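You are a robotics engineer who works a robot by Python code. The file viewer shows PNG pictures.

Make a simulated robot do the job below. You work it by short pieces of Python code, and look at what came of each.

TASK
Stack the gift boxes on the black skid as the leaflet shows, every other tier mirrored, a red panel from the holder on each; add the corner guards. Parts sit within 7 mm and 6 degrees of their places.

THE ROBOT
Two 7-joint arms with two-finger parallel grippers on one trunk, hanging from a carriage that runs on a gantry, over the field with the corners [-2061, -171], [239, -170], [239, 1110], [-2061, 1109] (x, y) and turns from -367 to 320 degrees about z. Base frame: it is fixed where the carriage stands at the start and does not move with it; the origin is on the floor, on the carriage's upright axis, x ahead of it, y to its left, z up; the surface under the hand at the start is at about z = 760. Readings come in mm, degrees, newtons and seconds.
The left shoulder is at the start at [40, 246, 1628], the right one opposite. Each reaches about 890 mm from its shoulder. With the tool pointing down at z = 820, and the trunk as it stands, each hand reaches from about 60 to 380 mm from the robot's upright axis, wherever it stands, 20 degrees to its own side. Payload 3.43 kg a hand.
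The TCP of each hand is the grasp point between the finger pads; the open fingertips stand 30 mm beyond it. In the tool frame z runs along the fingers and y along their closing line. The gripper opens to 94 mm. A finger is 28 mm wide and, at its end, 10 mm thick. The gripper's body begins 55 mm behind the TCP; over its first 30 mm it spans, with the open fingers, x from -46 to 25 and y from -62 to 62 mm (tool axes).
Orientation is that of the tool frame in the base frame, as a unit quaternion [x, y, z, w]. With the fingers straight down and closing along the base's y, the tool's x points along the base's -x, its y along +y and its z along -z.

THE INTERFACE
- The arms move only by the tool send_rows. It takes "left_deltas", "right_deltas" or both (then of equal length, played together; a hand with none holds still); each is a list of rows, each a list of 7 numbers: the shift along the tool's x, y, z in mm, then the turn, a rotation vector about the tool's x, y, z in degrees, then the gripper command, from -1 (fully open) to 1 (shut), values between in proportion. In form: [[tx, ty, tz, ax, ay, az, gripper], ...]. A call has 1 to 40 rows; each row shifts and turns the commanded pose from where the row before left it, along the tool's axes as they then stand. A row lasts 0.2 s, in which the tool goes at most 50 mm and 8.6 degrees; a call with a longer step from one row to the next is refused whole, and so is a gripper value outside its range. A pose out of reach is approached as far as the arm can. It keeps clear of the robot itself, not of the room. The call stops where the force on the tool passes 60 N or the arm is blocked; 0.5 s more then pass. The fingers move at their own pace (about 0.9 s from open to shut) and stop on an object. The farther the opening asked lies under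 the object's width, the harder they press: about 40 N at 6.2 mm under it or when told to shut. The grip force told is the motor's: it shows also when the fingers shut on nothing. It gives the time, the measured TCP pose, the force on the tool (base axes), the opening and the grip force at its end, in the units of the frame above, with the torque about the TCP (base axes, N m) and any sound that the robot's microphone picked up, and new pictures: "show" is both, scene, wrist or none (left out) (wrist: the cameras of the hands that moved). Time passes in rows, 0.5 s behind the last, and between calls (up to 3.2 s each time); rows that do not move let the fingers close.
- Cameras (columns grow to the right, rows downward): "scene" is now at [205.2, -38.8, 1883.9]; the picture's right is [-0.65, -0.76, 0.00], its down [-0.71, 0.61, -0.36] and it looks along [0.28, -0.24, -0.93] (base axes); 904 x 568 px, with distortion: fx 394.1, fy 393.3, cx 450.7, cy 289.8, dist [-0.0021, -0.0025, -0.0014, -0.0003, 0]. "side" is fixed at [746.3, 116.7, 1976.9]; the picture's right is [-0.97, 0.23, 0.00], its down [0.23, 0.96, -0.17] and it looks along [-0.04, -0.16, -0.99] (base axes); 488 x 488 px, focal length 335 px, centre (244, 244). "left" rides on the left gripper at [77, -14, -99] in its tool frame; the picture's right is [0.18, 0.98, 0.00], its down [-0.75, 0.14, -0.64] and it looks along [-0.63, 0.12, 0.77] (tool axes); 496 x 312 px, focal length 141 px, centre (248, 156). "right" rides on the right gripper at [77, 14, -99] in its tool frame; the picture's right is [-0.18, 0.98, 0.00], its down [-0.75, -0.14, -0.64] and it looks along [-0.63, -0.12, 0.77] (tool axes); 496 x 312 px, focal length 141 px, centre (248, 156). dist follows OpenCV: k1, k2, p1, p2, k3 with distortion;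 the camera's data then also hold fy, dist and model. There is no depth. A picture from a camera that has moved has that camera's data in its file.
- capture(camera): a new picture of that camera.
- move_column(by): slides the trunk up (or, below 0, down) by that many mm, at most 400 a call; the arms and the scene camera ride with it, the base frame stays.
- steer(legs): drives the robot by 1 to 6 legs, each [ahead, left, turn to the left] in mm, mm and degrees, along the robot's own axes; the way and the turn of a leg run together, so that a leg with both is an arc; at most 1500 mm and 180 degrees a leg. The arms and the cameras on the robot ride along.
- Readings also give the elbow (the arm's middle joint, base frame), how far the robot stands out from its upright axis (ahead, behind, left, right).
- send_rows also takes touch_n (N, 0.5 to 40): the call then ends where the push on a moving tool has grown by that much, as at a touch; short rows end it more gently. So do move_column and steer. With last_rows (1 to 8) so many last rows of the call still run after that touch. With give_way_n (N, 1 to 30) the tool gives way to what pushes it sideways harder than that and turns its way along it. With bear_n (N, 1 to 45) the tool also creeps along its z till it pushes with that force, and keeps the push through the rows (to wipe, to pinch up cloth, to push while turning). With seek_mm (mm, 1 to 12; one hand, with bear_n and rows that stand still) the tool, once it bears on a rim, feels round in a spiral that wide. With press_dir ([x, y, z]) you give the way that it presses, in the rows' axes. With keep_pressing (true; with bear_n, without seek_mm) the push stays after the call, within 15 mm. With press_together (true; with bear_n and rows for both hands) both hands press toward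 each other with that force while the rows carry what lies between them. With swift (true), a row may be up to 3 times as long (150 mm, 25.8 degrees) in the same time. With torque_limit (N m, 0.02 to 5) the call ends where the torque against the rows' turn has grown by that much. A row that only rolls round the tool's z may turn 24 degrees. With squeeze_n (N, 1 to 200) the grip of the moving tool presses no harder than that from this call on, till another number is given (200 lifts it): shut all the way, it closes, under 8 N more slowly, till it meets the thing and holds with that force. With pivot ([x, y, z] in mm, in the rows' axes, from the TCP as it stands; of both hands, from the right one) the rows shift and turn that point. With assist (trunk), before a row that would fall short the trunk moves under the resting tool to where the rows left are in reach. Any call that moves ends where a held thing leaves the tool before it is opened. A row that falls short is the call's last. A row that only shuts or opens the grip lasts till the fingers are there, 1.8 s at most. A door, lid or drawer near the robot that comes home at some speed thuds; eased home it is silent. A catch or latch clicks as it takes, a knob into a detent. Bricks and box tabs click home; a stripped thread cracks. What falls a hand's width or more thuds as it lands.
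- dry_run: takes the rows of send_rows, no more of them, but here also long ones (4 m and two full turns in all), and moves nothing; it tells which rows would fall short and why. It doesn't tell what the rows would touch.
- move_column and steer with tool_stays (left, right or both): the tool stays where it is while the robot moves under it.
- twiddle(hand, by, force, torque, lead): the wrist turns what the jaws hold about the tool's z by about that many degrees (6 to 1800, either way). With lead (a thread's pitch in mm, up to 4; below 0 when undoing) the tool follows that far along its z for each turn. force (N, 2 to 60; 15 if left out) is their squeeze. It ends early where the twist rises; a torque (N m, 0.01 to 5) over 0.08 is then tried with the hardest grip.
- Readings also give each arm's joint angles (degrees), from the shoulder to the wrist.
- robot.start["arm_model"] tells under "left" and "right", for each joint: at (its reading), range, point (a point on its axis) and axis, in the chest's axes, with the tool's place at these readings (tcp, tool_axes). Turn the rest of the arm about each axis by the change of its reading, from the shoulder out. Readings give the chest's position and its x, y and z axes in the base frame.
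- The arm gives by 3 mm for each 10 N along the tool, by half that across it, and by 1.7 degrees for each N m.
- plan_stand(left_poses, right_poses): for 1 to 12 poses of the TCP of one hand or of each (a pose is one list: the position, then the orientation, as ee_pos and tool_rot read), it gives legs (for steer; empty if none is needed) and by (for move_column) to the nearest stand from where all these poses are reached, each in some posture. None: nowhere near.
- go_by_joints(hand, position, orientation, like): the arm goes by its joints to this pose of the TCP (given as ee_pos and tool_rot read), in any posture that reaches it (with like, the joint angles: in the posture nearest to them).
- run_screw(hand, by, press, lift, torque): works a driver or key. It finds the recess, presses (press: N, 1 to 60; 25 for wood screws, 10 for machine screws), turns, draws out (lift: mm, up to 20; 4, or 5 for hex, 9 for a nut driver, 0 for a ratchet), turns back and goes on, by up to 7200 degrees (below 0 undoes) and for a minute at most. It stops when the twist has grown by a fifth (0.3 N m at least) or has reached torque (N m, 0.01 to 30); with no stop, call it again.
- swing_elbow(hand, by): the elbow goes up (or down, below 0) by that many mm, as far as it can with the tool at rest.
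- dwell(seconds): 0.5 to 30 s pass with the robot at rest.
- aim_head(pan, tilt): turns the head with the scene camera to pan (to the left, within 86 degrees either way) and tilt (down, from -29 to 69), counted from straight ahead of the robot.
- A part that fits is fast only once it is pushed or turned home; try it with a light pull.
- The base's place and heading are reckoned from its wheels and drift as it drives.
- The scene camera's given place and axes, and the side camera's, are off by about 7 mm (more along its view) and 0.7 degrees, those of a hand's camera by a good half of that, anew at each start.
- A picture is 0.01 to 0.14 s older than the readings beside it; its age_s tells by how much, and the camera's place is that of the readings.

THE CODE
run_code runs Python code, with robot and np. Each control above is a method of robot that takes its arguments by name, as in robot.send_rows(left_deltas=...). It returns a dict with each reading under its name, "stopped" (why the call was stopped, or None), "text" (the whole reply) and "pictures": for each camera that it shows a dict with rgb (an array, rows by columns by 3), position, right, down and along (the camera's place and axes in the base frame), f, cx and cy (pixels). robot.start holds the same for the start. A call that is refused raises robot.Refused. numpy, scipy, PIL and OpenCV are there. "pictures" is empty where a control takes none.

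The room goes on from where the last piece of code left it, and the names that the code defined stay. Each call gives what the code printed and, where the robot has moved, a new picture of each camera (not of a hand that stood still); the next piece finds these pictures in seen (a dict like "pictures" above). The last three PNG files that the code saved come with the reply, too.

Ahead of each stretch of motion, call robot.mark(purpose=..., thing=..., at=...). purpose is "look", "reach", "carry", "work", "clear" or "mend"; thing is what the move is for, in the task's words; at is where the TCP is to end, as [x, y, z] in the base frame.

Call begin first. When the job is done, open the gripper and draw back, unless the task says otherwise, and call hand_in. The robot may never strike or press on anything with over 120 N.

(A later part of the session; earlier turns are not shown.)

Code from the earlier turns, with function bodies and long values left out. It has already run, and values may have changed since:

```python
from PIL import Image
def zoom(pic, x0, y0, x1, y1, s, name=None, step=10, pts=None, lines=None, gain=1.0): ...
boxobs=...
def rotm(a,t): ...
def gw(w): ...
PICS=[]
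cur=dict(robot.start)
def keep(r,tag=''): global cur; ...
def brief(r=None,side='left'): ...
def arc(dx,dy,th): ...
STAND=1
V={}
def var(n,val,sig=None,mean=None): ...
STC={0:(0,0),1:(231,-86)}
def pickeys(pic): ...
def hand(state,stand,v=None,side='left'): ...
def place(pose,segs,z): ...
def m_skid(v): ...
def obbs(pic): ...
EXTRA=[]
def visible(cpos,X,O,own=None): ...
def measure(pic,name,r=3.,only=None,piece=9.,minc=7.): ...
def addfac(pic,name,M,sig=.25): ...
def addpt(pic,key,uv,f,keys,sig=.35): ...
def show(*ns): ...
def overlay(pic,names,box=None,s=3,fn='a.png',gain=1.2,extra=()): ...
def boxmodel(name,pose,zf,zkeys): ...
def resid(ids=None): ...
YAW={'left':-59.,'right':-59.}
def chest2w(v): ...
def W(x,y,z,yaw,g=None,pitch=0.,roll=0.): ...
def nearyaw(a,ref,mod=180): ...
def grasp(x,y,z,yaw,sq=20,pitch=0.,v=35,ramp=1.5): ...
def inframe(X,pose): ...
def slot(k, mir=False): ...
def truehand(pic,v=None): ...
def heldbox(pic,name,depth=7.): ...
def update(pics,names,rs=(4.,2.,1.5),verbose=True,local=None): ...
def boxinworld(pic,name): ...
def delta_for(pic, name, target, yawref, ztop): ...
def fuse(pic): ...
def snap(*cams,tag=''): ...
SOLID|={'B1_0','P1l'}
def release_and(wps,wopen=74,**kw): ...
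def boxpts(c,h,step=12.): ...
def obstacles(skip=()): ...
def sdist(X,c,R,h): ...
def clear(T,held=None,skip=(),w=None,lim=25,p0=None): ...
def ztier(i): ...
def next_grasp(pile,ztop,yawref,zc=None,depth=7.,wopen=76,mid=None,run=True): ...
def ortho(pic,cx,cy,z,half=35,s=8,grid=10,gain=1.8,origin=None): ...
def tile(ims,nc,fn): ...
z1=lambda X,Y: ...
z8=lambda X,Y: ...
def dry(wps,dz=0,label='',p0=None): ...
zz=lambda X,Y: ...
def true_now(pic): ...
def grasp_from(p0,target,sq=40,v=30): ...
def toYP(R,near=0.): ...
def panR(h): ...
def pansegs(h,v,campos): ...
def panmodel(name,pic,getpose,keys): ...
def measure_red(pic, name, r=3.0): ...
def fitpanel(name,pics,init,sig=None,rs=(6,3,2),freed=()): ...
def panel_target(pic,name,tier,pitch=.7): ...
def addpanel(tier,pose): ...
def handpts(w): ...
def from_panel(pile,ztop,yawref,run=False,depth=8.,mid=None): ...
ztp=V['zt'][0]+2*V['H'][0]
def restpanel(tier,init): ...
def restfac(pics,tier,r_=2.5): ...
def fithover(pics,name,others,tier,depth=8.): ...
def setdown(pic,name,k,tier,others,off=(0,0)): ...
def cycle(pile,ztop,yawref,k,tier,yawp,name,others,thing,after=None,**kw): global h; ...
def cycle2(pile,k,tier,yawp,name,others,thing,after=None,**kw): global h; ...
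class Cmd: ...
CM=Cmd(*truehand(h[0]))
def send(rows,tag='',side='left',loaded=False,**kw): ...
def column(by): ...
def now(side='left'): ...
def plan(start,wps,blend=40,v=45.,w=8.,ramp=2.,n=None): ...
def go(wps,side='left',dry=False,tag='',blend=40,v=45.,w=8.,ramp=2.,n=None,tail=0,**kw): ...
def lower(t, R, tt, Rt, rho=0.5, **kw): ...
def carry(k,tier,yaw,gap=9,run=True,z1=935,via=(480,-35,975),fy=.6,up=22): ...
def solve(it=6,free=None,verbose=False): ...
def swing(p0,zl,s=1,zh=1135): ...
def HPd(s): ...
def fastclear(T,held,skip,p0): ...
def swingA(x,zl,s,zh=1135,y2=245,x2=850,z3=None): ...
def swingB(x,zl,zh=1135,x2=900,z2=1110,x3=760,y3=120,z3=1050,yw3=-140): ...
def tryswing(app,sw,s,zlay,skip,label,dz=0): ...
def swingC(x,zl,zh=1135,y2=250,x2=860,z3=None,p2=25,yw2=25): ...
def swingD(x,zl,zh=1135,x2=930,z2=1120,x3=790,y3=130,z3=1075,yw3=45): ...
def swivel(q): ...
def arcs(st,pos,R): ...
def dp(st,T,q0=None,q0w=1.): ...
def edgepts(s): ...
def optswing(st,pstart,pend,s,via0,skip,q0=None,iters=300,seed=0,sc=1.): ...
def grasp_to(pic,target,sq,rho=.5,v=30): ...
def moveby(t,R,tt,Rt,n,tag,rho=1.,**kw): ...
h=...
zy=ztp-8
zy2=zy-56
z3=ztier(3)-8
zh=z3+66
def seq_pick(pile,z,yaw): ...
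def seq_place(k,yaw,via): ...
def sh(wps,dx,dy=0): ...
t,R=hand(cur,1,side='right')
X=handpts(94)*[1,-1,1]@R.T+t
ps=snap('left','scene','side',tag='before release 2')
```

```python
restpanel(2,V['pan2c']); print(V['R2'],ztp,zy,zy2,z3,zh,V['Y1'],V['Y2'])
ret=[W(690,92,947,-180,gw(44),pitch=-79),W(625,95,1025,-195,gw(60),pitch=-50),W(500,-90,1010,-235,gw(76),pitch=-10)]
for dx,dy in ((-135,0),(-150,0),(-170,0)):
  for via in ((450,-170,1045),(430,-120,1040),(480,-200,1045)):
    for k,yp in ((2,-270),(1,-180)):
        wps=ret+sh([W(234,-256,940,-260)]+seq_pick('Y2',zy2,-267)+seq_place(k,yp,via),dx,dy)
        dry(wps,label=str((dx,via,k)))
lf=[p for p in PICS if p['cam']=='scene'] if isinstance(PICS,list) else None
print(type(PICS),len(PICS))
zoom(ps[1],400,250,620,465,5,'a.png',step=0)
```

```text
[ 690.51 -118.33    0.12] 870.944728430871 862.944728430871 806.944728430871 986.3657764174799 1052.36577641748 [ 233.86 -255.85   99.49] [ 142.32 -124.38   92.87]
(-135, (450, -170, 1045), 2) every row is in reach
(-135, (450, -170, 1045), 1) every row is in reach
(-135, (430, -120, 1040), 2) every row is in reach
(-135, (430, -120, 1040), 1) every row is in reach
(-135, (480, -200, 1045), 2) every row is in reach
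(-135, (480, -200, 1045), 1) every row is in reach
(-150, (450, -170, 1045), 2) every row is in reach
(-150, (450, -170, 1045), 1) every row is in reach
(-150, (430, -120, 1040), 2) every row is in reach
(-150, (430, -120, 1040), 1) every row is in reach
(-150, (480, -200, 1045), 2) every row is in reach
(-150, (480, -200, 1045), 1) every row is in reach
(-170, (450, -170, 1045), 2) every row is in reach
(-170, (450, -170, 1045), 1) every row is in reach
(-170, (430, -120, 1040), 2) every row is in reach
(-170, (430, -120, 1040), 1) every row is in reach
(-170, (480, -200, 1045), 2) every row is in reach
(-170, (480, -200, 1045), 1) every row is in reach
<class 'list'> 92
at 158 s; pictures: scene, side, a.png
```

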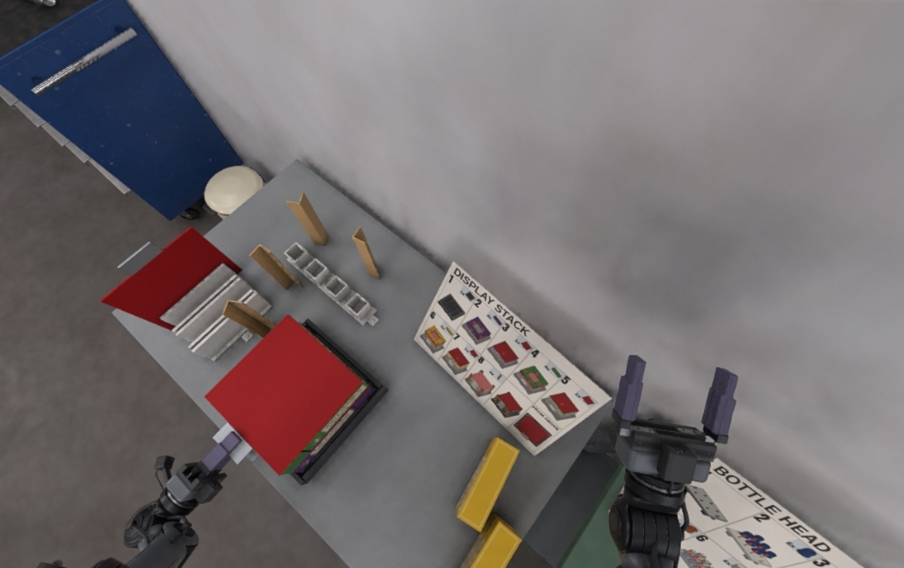

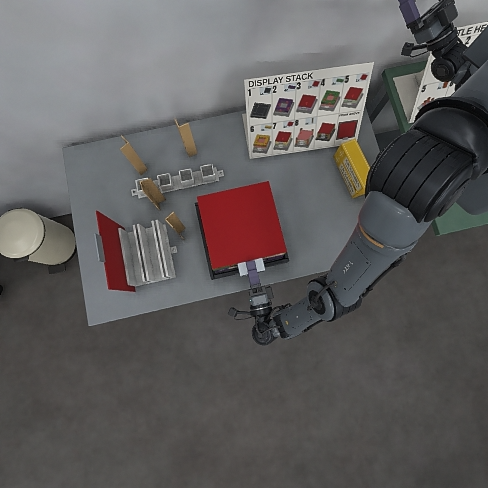

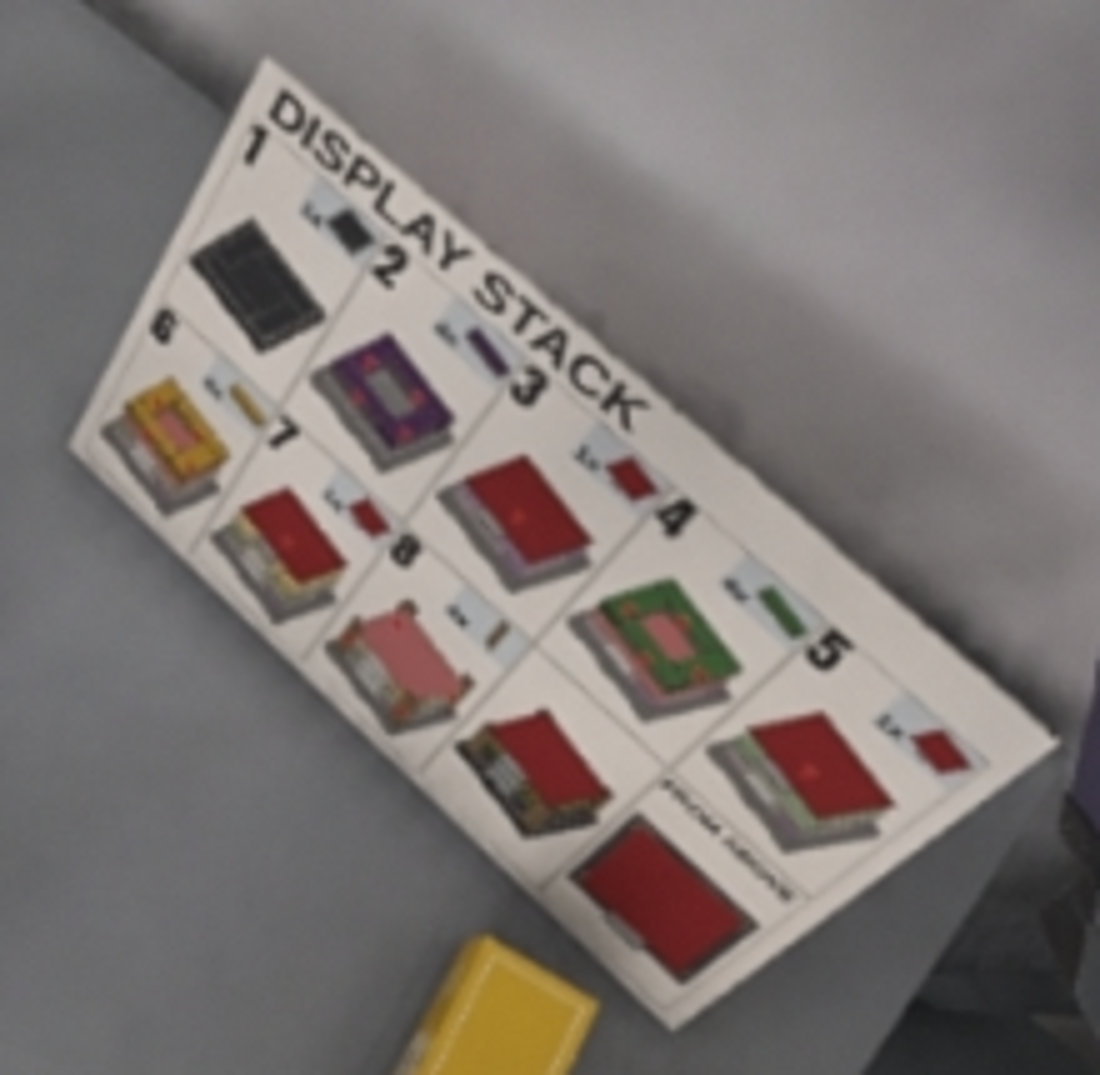

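```python
p0=now(); g0=gw(44); p0[6]=g0; g=gw(76)
yw=nearyaw(V['Y1'][2],-260); print(yw)
wps=[W(p0[0],92,947,-180,g0,pitch=-79),W(625,95,1025,-195,gw(60),pitch=-50),W(500,-90,1005,-235,g,pitch=-10),W(V['Y1'][0]+135,V['Y1'][1],940,yw,g)]
rows,T=plan(p0,wps,[25,70,80],ramp=2.5); res=clear(T,p0=p0); rows=[[0]*6+[g0]]+rows
d=robot.dry_run(left_deltas=rows)['text']; print(len(rows),d); print(T[:6].round(1))
```

```text
-260.50791697232063
   clearance: [(3.3, 'hand', 'B2_1', (689, 33, 937)), (14.1, 'hand', 'stab2', (689, 43, 939)), (17.3, 'hand', 'sheet2', (689, 33, 937)), (23.5, 'hand', 'stab1', (689, 33, 937))]
21 every row is in reach
[[ 689.5   38.5  938.6 -180.6  -90.7    0.     0.1]
 [ 689.5   60.1  942.  -180.4  -85.9    0.     0.1]
 [ 685.    86.8  951.6 -181.1  -78.2    0.     0. ]
 [ 671.5   92.8  968.7 -184.2  -70.9    0.    -0. ]
 [ 656.    93.5  987.5 -187.8  -63.9    0.    -0.1]
 [ 640.1   90.3 1003.1 -191.7  -57.1    0.    -0.2]]
at 158 s; pictures: scene, side
```

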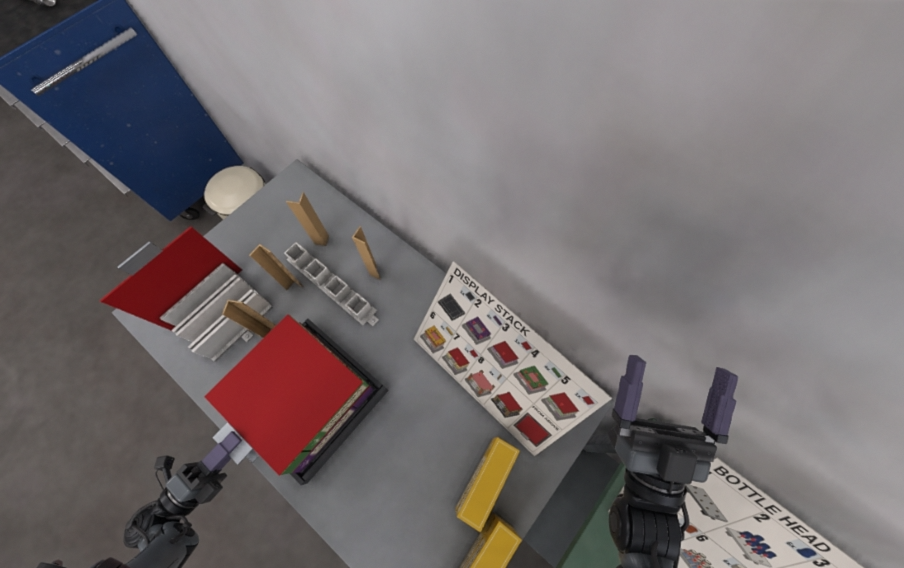

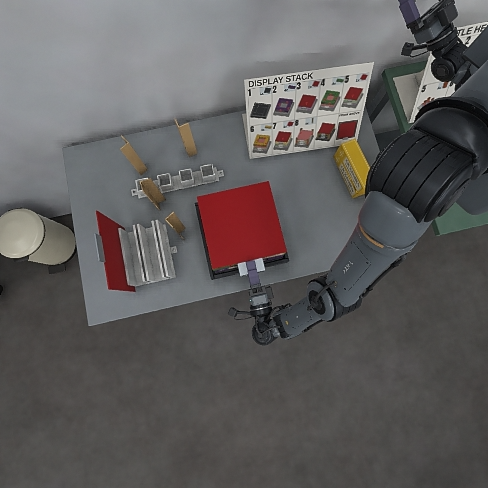

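```python
robot.mark(purpose='clear',thing='red panel',at=[float(wps[-1][0]),float(wps[-1][1]),940.])
YAW['left']=yw; r=send(rows,'release panel 2')
ps=snap('left','scene','side',tag='after panel 2')
```

```text
t 164.6 stop: None | pos [ 369.7 -255.6  940.6] ypr [99.65  0.18 -0.15] w 75.9 gf 0.0 F [-0.1, -0.4, 0.2] T [-0.02, -0.04, 0.07] 
   q [20.6, 18.2, -73.0, 94.5, -76.2, -64.2, -54.5] chest [231.4, -86.5, 1529.0]
   reading - command [ 0.84  0.25  0.6   0.17 -0.15  0.16]
at 165 s; pictures: scene, left, side
```

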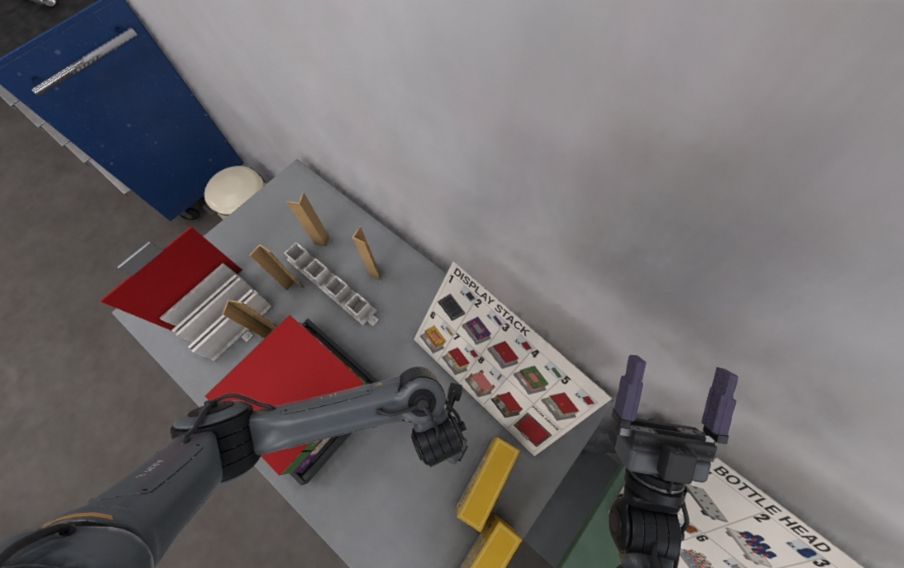

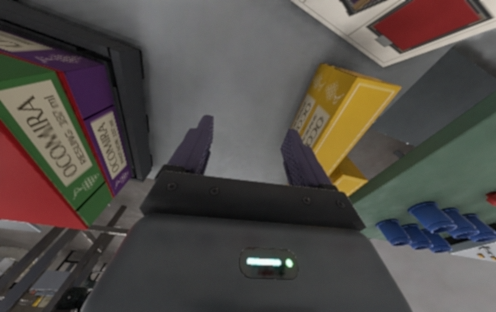

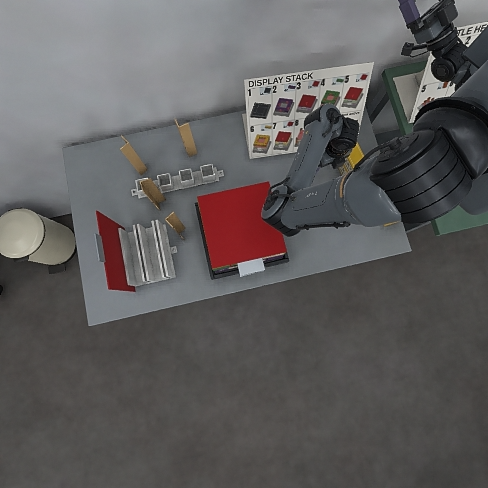

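```python
restfac(ps[1:],2,2.5); solve(it=3,free={'R2'}); show('R2'); update(ps,['Y1','Y2'],rs=(3,2),local='only'); show('Y1','Y2')
dx=-135
y1=nearyaw(V['Y1'][2],-260); y2=nearyaw(V['Y2'][2],-267)
def pk(p,z,yaw,first=False):
    x_,y_=V[p][:2]; return ([] if first else [W(x_,y_,940,yaw)])+[W(x_,y_,z,yaw),W(x_,y_,945,yaw)]
def pl(k,yaw,via,yv):
    s=slot(k); return [W(*via,yv),W(s[0],s[1],zh+15,yaw),W(s[0],s[1],z3,yaw),W(s[0],s[1],z3+62,yaw),W(*via,yv)]
A=pk('Y1',zy,y1,True)+pl(0,-270,(470,-220,1050),-265)
B=pk('Y1',zy2,y1)+pl(3,-180,(470,-220,1050),-210)
C=pk('Y2',zy,y2)+pl(2,-270,(430,-130,1045),-268)
D=pk('Y2',zy2,y2)+pl(1,-180,(450,-130,1045),-210)
dry(sh(A+B,dx),label='AB'); dry(sh(B+C,dx),label='BC'); dry(sh(C+D,dx),label='CD')
print([slot(k).round(1) for k in range(4)])
print(arc(*(rotm((0,0,1),np.radians(58.9))@[-135,0,0])[:2],0))
print(STC, cur['robot x, y, heading'] if 'robot x, y, heading' in cur else [k for k in cur])
```

```text
R2 [ 689.49 -119.19   -0.33] +- [0.19 0.17 0.11]
Y1 [ 233.86 -255.84   99.5 ] +- [0.03 0.04 0.03]
Y2 [ 142.32 -124.39   92.87] +- [0.08 0.06 0.08]
AB every row is in reach
BC every row is in reach
CD every row is in reach
[array([ 781. , -149.8,   90. ]), array([718.9, -28.6, 180. ]), array([597.7, -90.6, 270. ]), array([ 659.7, -211.9,  360. ])]
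[np.float64(-69.73199939699666), np.float64(-115.59605642104431), 0.0]
{0: (0, 0), 1: (231, -86)} [227.9, -84.6, -58.7]
at 165 s; pictures: scene, side
```

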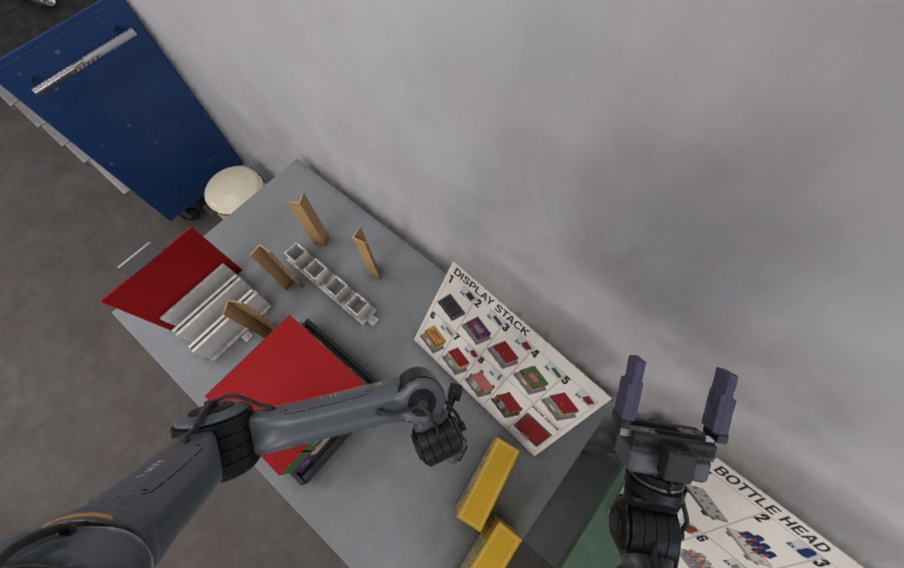

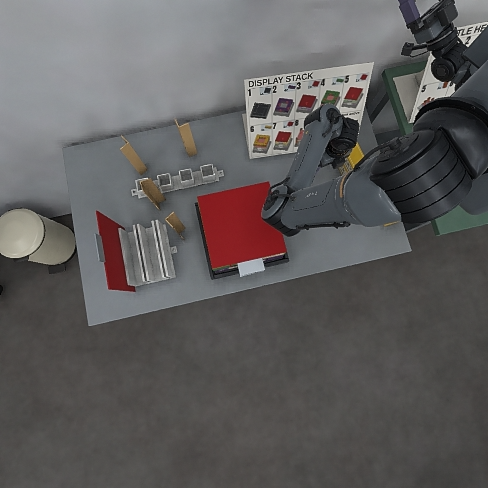

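```python
robot.mark(purpose='reach',thing='yellow gift box',at=[float(V['Y1'][0]),float(V['Y1'][1]),940.])
leg=(rotm((0,0,1),np.radians(58.8))@[-135,0,0])[:2]
before=dict(cur); cm0=(CM.t.copy(),CM.R.copy())
r=keep(robot.steer(legs=[[float(leg[0]),float(leg[1]),0.]]),'slide'); brief(r); print(r['text'][-500:])
STAND+=1; STC[STAND]=(96,-86); var('st%d'%STAND,[0,0,0],[5,5,.5])
ps=snap('left','scene','side',tag='after slide')
print([p['stand'] for p in ps], pickeys(ps[0]),pickeys(ps[1]),pickeys(ps[2]))
```

```text
t 166.1 stop: None | pos [ 235.9 -257.4  941.1] ypr [99.65  0.18 -0.15] w 75.9 gf 0.0 F [0.3, -0.3, -0.6] T [-0.01, 0.0, -0.01] 
   q [20.6, 18.2, -73.0, 94.6, -76.2, -64.2, -54.4] chest [98.0, -85.5, 1527.8]
0.753]
right_ft_force: [0.5, -0.4, 1.1]
right_ft_torque: [-0.01, -0.01, 0.01]
right_width: 93.8
right_gripper_force: 0.1
right_joint angles: [-51.6, 0.4, 0.8, 135.2, 0.4, 36.2, 0.8]
right_elbow: [-219.2, -37.1, 1296.4]
trunk travel left (down, up): [-682.0, 99.0]
robot x, y, heading: [98.3, -87.5, -58.9]
stands out: [347.0, 273.0, 395.0, 314.0]
chest position: [98.0, -85.5, 1527.8]
chest axes: [[0.5159, -0.8566, -0.0001], [0.8566, 0.5159, -0.0001], [0.0001, 0.0, 1.0]]
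head pan, tilt: [8.1, 68.8]
[2, 2, 2] ['cam_left', 'st2', 'n95'] ['cam_scene', 'st2', 'n96'] ['cam_side', 'st0']
at 166 s; pictures: scene, right, left, side
```

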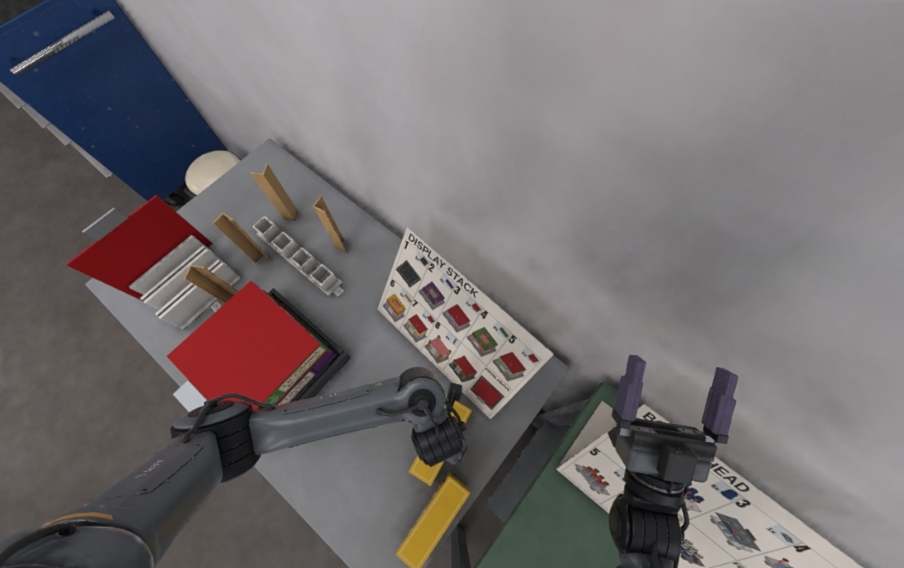

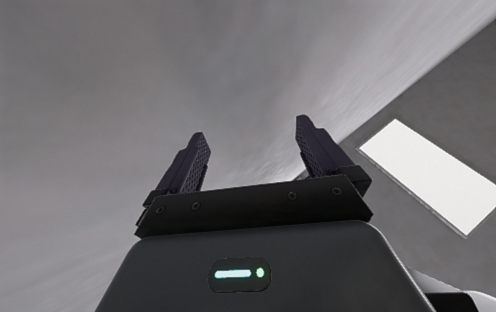

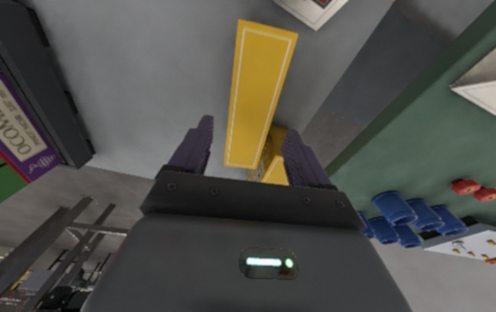

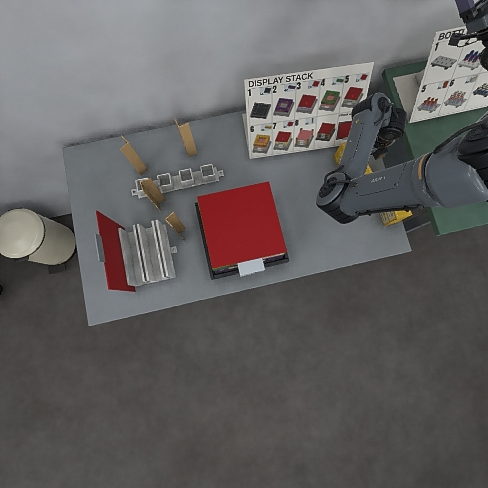

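```python
import time
t0=time.time()
for r_ in (5,3,2):
    for q in ps[:2]:
        for n in ('Y1','Y2'): addfac(q,n,measure(q,n,r=r_ if q['cam']=='left' else min(r_,3)))
    restfac(ps[1:],2,min(r_,3))
    solve(it=4,free={'st2','n%d'%ps[0]['id'],'n%d'%ps[1]['id']})
    show('st2')
solve(it=3,free={'st2','n%d'%ps[0]['id'],'n%d'%ps[1]['id'],'Y1','Y2','R2'}); show('st2','st1','Y1','Y2','R2','n%d'%ps[0]['id'],'n%d'%ps[1]['id']); resid([p['id'] for p in ps]); print(time.time()-t0)
overlay(ps[0],['Y1','Y2'],(150,0,400,220),4,'a.png'); overlay(ps[1],['Y1','Y2','R2@%d'%ps[1]['id']],(140,260,520,568),3,'b.png')
print(truehand(ps[0])[0],hand(cur,STAND)[0],cm0[0])
```

```text
st2 [0.49 0.07 0.  ] +- [0.56 0.54 0.07]
st2 [0.49 0.07 0.  ] +- [0.56 0.54 0.07]
st2 [0.49 0.07 0.  ] +- [0.56 0.54 0.07]
st2 [0.46 0.05 0.01] +- [0.56 0.55 0.07]
st1 [-0.  0.  0.] +- 
Y1 [ 233.86 -255.84   99.5 ] +- [0.02 0.04 0.03]
Y2 [ 142.31 -124.39   92.87] +- [0.07 0.06 0.07]
R2 [ 689.65 -119.22   -0.26] +- [0.14 0.15 0.07]
n95 [-0.2  -0.04 -0.03  0.   -0.01 -0.  ] +- [0.46 0.43 0.41 0.07 0.07 0.07]
n96 [ 0.25  0.21  0.12 -0.01 -0.01  0.  ] +- [0.53 0.55 0.41 0.04 0.04 0.07]
(95, 'Y1') 20 0.08; (95, 'Y2') 2 0.23; (96, 'Y2') 19 0.28; (96, 'R2@96') 26 0.73; (97, 'R2@97') 30 0.41; 
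0.8031842708587646
[ 235.22 -256.51  940.2 ] [ 236.38 -257.33  941.1 ] [ 368.98 -255.88  940.24]
at 166 s; pictures: a.png, b.png
```

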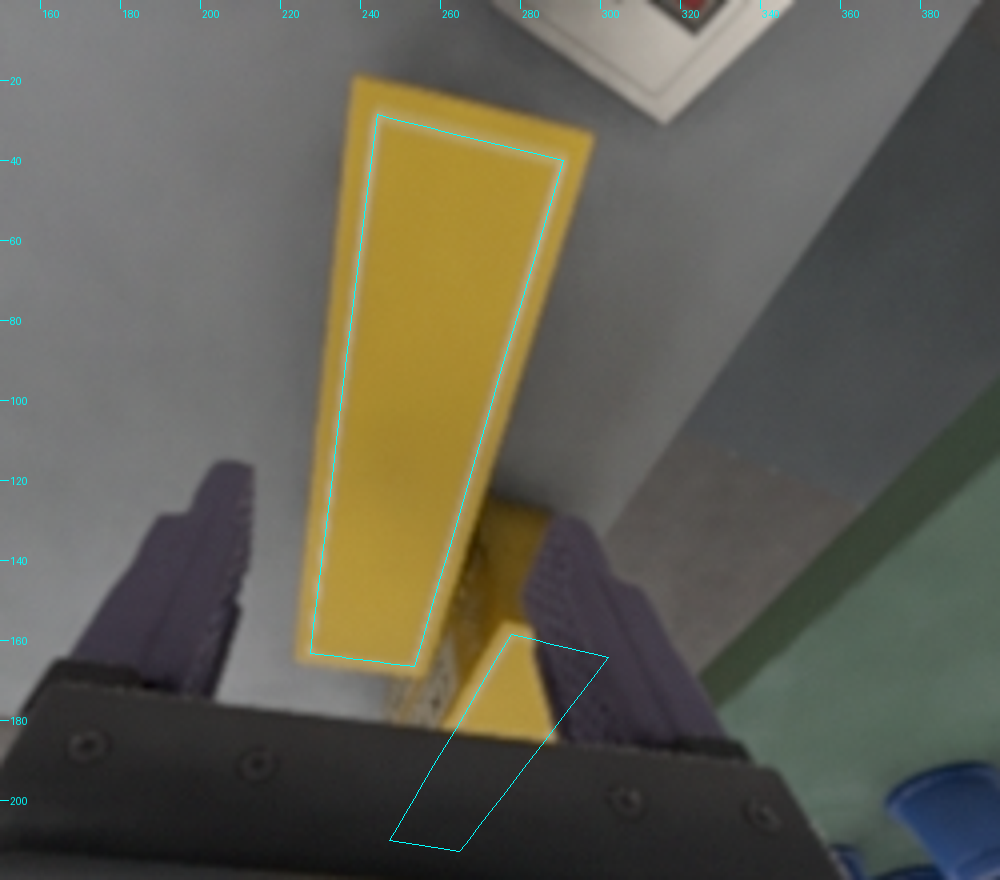

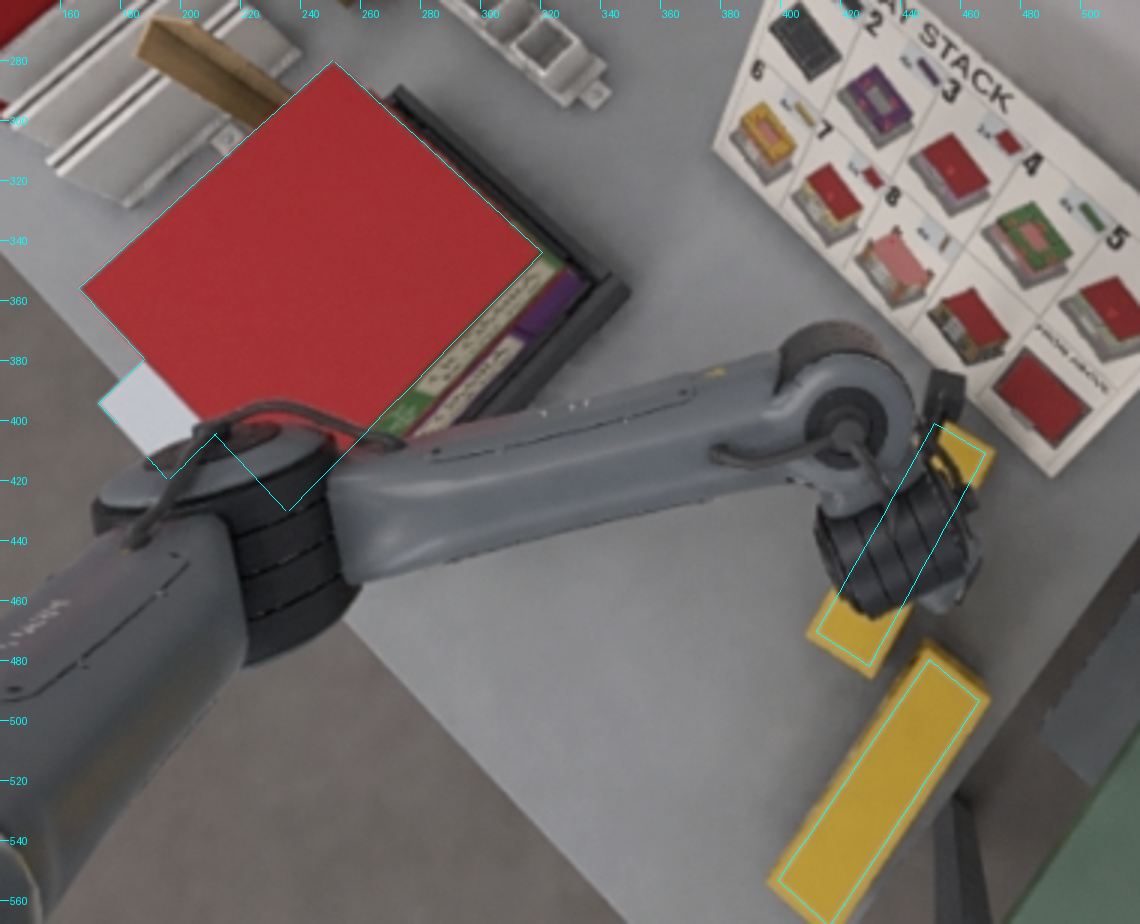

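```python
t,R=truehand(ps[0]); CM=Cmd(t,cm0[1]); print(now())
y1=nearyaw(V['Y1'][2],-260)
robot.mark(purpose='reach',thing='yellow gift box',at=[float(V['Y1'][0]),float(V['Y1'][1]),float(zy)])
r=grasp_to(ps[0],W(V['Y1'][0],V['Y1'][1],zy,y1),20); SOLID.discard('Y1')
boxmodel('Y1b',V['Y1'].copy(),lambda v:v['zt'][0]+v['H'][0],['zt','H'])
print(boxobs)
print(carry(0,3,-270,gap=-38,run=False,z1=930,via=(470,-220,1020),fy=.6,up=25))
```

```text
[ 235.22 -256.51  940.2  -260.5     0.01   -0.01   -0.62]
t 168.7 stop: None | pos [ 235.6 -256.4  863.3] ypr [99.65  0.18 -0.15] w 60.4 gf 14.2 F [0.3, 0.1, 0.3] T [-0.09, -0.01, 0.0] 
   q [23.4, 17.7, -84.9, 81.9, -49.3, -56.3, -72.7] chest [97.5, -85.5, 1527.8]
   reading - command [ 2.22 -0.49  0.36  0.17 -0.15  0.17]
{'P1': [('scene', (-1, -1), (454.8333333333333, 288.3333333333333)), ('scene', (-1, 1), (470.1666666666667, 293.6666666666667)), ('scene', (1, 1), (448.6666666666667, 348.5)), ('scene', (1, -1), (432.6666666666667, 342.8333333333333)), ('side', (-1, -1), (281.1666666666667, 166.0)), ('side', (-1, 1), (290.3333333333333, 158.0)), ('side', (1, 1), (324.66666666666663, 192.33333333333331)), ('side', (1, -1), (314.66666666666663, 200.66666666666669)), ('left', (-1, -1), (78.25, 80.75)), ('left', (-1, 1), (50.75, 53.25)), ('left', (1, 1), (126.0, 8.0)), ('left', (1, -1), (148.75, 44.25)), ('right', (-1, -1), (239.66666666666669, 148.0)), ('right', (-1, 1), (231.0, 139.33333333333334)), ('right', (1, 1), (275.3333333333333, 106.66666666666667)), ('right', (1, -1), (284.1666666666667, 118.33333333333333))], 'P2': [('scene', (-1, -1), (411.1666666666667, 336.0)), ('scene', (-1, 1), (419.5, 350.3333333333333)), ('scene', (1, 1), (361.6666666666667, 383.0)), ('scene', (1, -1), (354.1666666666667, 367.6666666666667)), ('side',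 (-1, -1), (302.8333333333333, 213.33333333333331)), ('side', (-1, 1), (315.83333333333337, 212.16666666666669)), ('side', (1, 1), (320.83333333333337, 261.33333333333337)), ('side', (1, -1), (307.5, 262.0)), ('left', (-1, -1), (174.0, 81.5)), ('left', (-1, 1), (174.5, 54.75)), ('left', (1, 1), (264.25, 89.5)), ('left', (1, -1), (256.0, 110.25)), ('right', (1, 1), (357.16666666666663, 117.16666666666667)), ('right', (1, -1), (350.5, 131.66666666666666))], 'G1': [('scene', (1, -1), (452.1666666666667, 362.0)), ('scene', (1, 1), (463.5, 375.5)), ('side', (-1, -1), (320.83333333333337, 150.33333333333334)), ('side', (-1, 1), (333.0, 147.5)), ('side', (1, 1), (347.0, 190.83333333333331)), ('side', (1, -1), (334.16666666666663, 193.83333333333331)), ('right', (-1, -1), (217.16666666666666, 105.5)), ('right', (-1, 1), (211.66666666666666, 87.66666666666667)), ('right', (1, 1), (279.8333333333333, 72.83333333333333)), ('right', (1, -1), (280.8333333333333, 92.5))], 'G2': [('scene', (1, -1), (383.5, 394.6666666666667)), ('scene', (-1, -1), (450.5, 389.6666666666667)), ('scene', (-1, 1), (451.8333333333333, 408.33333333333337)), ('scene', (1, 1), (384.1666666666667, 413.16666666666663)), ('right', (-1, 1), (315.33333333333337, 43.166666666666664)), ('right', (-1, -1), (301.66666666666663, 65.16666666666667)), ('right', (1, -1), (353.33333333333337, 97.83333333333333)), ('right', (1, 1), (369.16666666666663, 80.66666666666667)), ('left', (1, -1), (258.0, 50.0)), ('left', (1, 1), (279.75, 24.5)), ('side', (-1, -1), (352.16666666666663, 205.0))], 'Y1': [('scene', (1, -1), (479.16666666666663, 393.6666666666667)), ('scene', (1, 1), (494.16666666666663, 406.33333333333337)), ('side', (-1, -1), (342.16666666666663, 145.33333333333334)), ('side', (-1, 1), (353.83333333333337, 140.83333333333334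)), ('side', (1, 1), (376.16666666666663, 181.33333333333334)), ('side', (1, -1), (364.33333333333337, 186.33333333333334)), ('right', (-1, -1), (206.0, 71.16666666666667)), ('right', (-1, 1), (195.16666666666666, 48.333333333333336)), ('right', (1, 1), (271.8333333333333, 10.0)), ('right', (1, -1), (277.1666666666667, 38.5))], 'Y2': [('scene', (-1, -1), (511.0, 406.16666666666663)), ('scene', (-1, 1), (524.6666666666666, 420.16666666666663)), ('scene', (1, 1), (475.66666666666663, 470.66666666666663)), ('scene', (1, -1), (462.5, 455.83333333333337)), ('side', (-1, -1), (380.83333333333337, 172.16666666666666)), ('side', (-1, 1), (393.33333333333337, 168.83333333333334)), ('side', (1, 1), (410.33333333333337, 213.5))]}
   clearance: [(18.3, 'held', 'sheet2', (780, -149, 1004)), (22.5, 'held', 'B2_0', (780, -149, 1004)), (22.5, 'held', 'B2_3', (780, -149, 1004)), (23.2, 'held', 'B2_1', (780, -149, 1004))]
dry 17 rows: every row is in reach
True
at 169 s; pictures: scene, left, side
```

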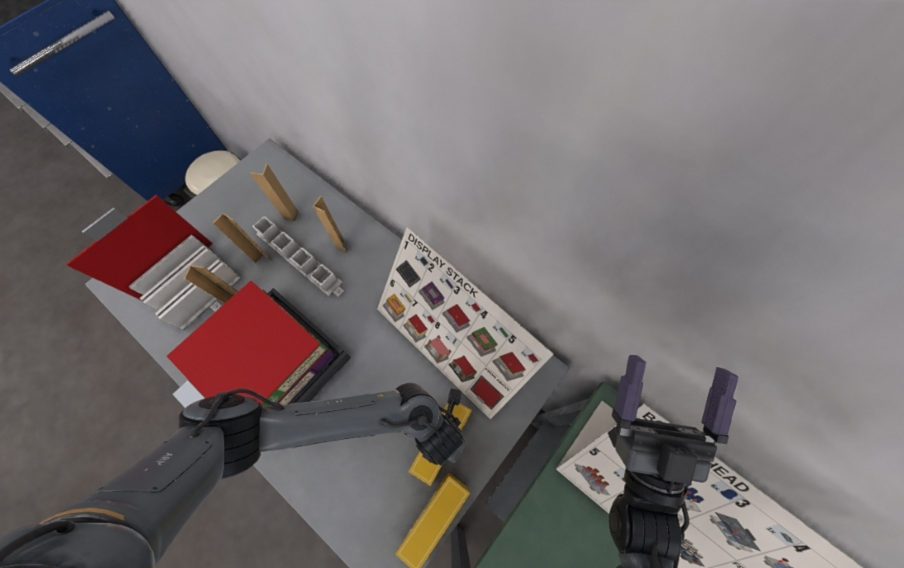

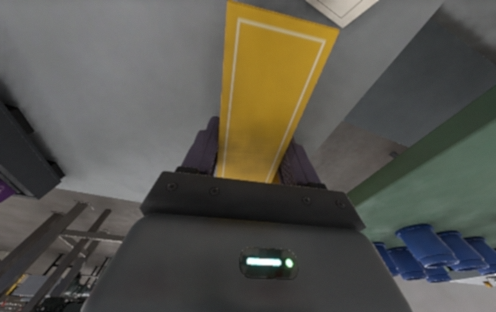

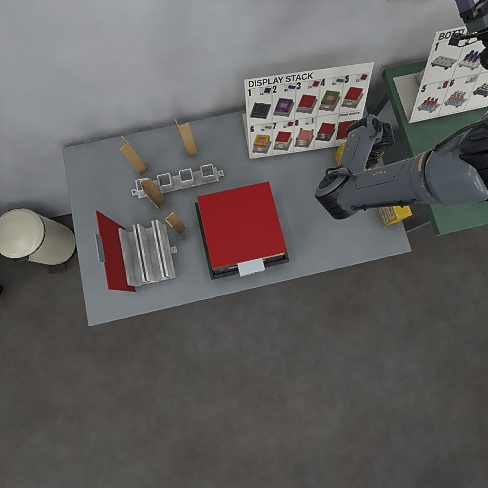

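```python
ok=cycle2('Y1',0,3,-270,'hY0',[],'yellow gift box',after='Y1b',c=dict(gap=-38,z1=930,via=(470,-220,1020),fy=.6,up=25)); print(ok)
```

```text
clearance: [(18.3, 'held', 'sheet2', (780, -149, 1004)), (22.5, 'held', 'B2_0', (780, -149, 1004)), (22.5, 'held', 'B2_3', (780, -149, 1004)), (23.2, 'held', 'B2_1', (780, -149, 1004))]
dry 17 rows: every row is in reach
t 173.2 stop: None | pos [ 781.2 -148.6 1002.9] ypr [89.92  0.08 -0.08] w 60.4 gf 20.4 F [0.6, 0.0, -3.8] T [-0.01, 0.0, 0.02] 
   q [41.3, 65.6, -68.2, 68.8, -61.2, -8.7, -123.7] chest [96.9, -87.3, 1528.8]
   reading - command [ 0.69  1.35 -1.97  0.08 -0.08 -0.06]
n 4501 med|r| 0.15 frac>3 0.008
hY0 [-0.48  0.27 -8.47 -0.01  0.04  0.2 ] +- [0.16 0.12 0.51 0.4  0.37 0.1 ]
n98 [ 0.07  0.18 -0.15 -0.02  0.09  0.02] +- [0.46 0.42 0.42 0.07 0.06 0.06]
(98, 'hY0') 24 0.03; (98, 'R2@98') 16 0.43; (98, 'Y1b') 1 1.18; 
Y1b [ 233.68 -257.05   98.05] +- [0.42 0.68 0.19]
[  0.1   -2.39 -17.53] [90.14 -0.01 -0.1 ] [90.17  0.01 -0.04]
True
at 173 s; pictures: scene, left, side, a.png
```

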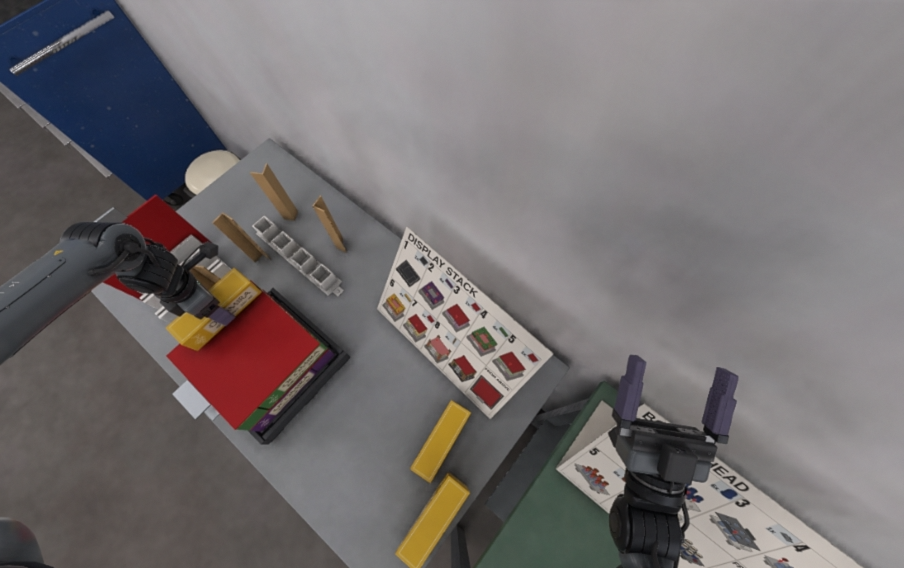

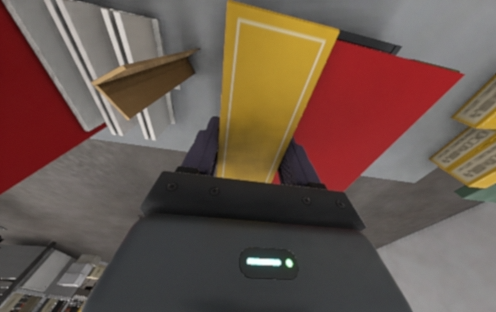

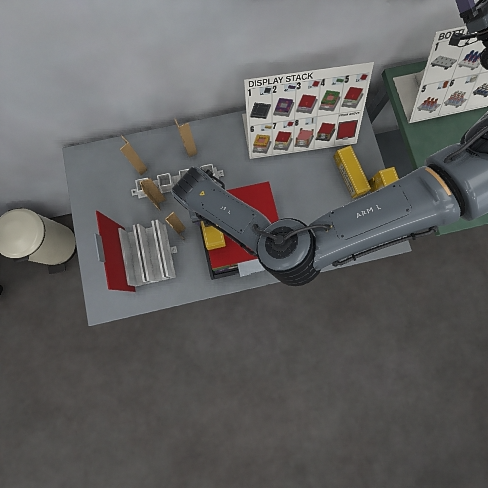

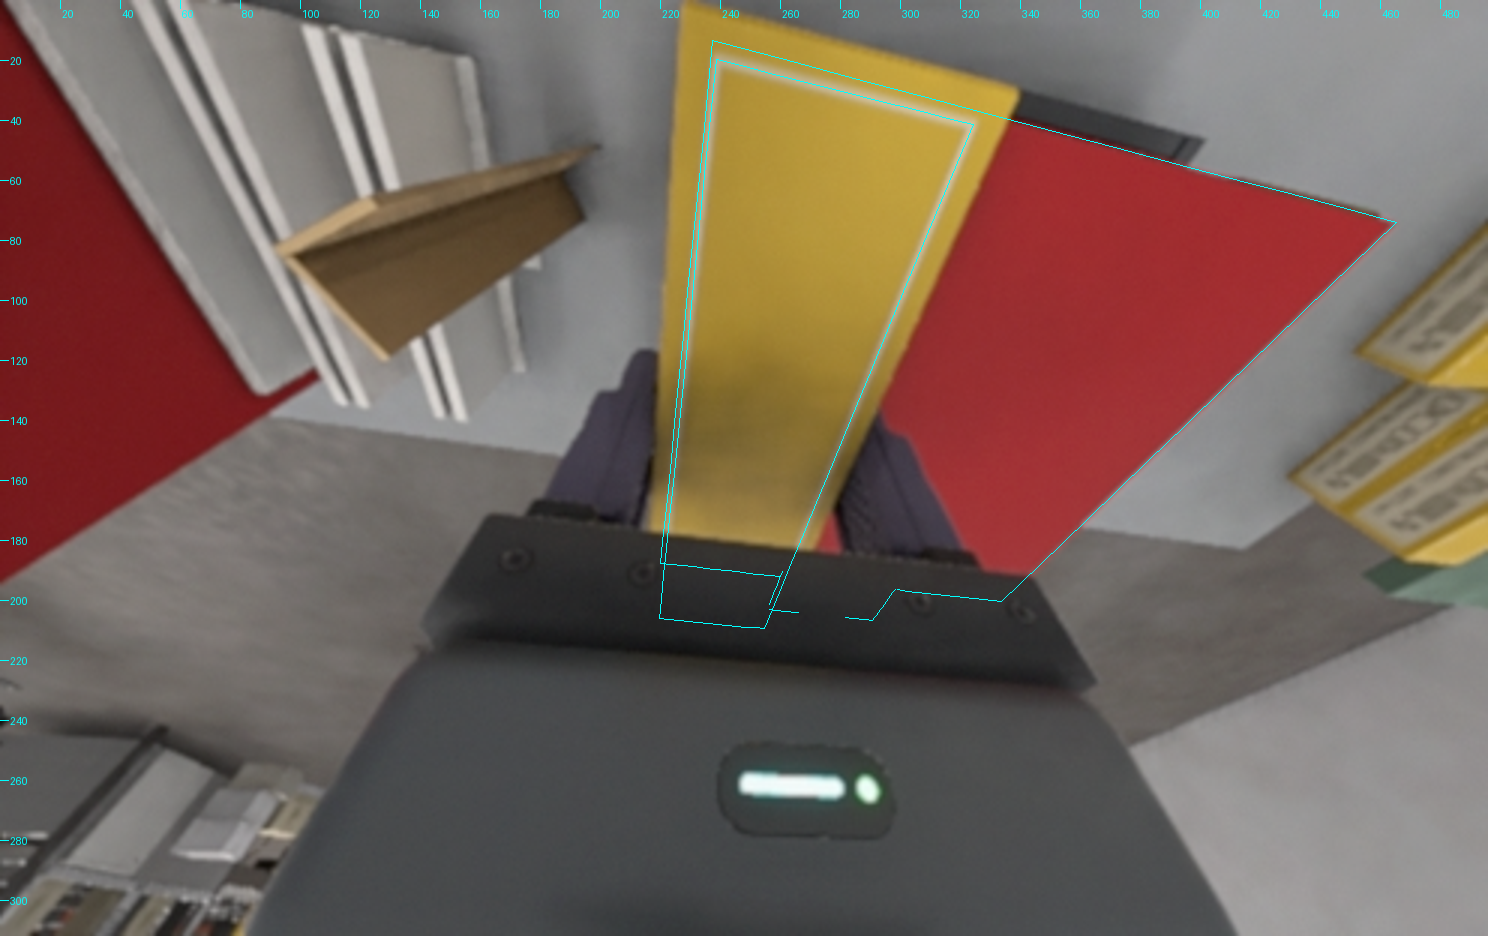

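```python
hv=[h]; n,e,q=setdown(h[0],'hY0',0,3,[]); T3=[n]; setpics=[q]
```

```text
t 175.5 stop: stopped in row 8 (left hand): the force on the tool changed by as much as was asked; the commanded pose now lies on the row's line, as far along as the tool got | pos [ 780.5 -150.8  985.9] ypr [89.92  0.16 -0.  ] w 60.4 gf 19.6 F [-0.9, 0.5, -2.8] T [-0.12, -0.02, -0.02] 
   q [40.6, 63.6, -68.9, 65.9, -59.3, -8.5, -125.0] chest [96.9, -87.3, 1528.7]
   reading - command [-0.69  1.    2.98  0.06 -0.22 -0.07]
   expected contact z 985.6 now 985.9
n 4541 med|r| 0.15 frac>3 0.007
   box top centre [ 780.4  -149.06  994.52] off by [-0.5  0.7  0.4] yaw -0.06 tilt [0.09 0.02]
at 176 s; pictures: scene, left, side
```

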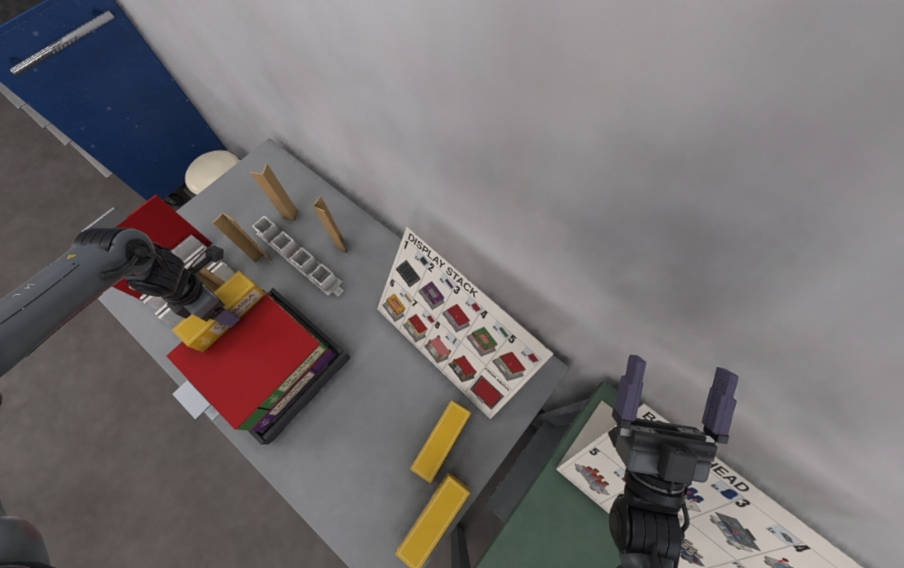

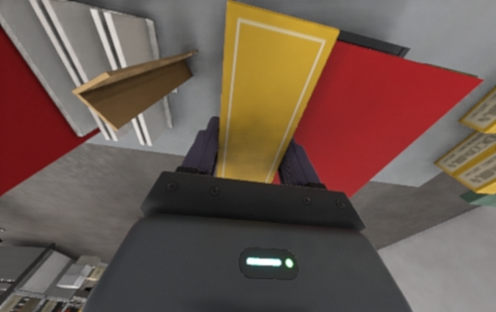

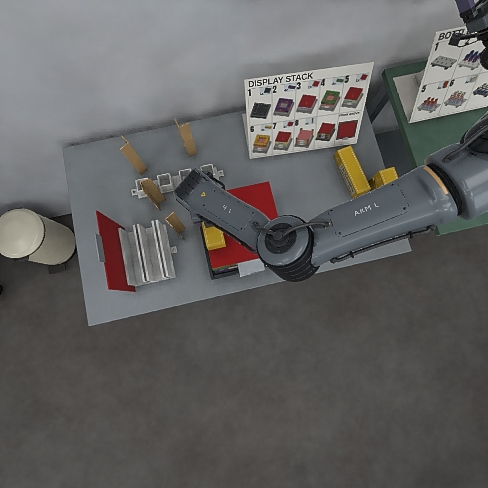

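```python
EXTRA[:]=[]; SOLID.add(n)
y1=nearyaw(V['Y1b'][2],-260); y2=nearyaw(V['Y2'][2],-267)
up=[W(780,-149,1048,-270),W(470,-170,1040,-268)]
B=pk('Y2',zy,y2)+pl(3,-180,(450,-190,1045),-210)
C=pk('Y1b',zy2,y1)+pl(2,-270,(430,-170,1045),-268)
D=pk('Y2',zy2,y2)+pl(1,-180,(450,-100,1045),-210)
dry(up+B+C,label='BC'); dry(up+C+D,label='CD')
print(next_grasp('Y1b',ztp-56,-260,zc=1048,depth=8,mid=[W(470,-200,1040,-265,gw(76))],run=False))
print(next_grasp('Y2',ztp,-267,zc=1048,depth=8,mid=[W(450,-135,1040,-268,gw(76))],run=False))
```

```text
BC every row is in reach
CD every row is in reach
   clearance: [(6.2, 'hand', 'Y2', (233, -257, 806)), (7.3, 'hand', 'B3_0', (781, -150, 988)), (8.0, 'hand', 'Y1b', (233, -257, 806)), (17.9, 'hand', 'table', (233, -257, 806)), (20.5, 'hand', 'sheet2', (781, -150, 988))]
NOT RUN 20 every row is in reach
False
   clearance: [(7.3, 'hand', 'B3_0', (781, -150, 988)), (8.0, 'hand', 'Y2', (142, -124, 862)), (19.5, 'hand', 'Y2_', (142, -124, 862)), (20.4, 'hand', 'sheet2', (781, -150, 988))]
NOT RUN 21 every row is in reach
False
at 176 s; pictures: scene, side
```

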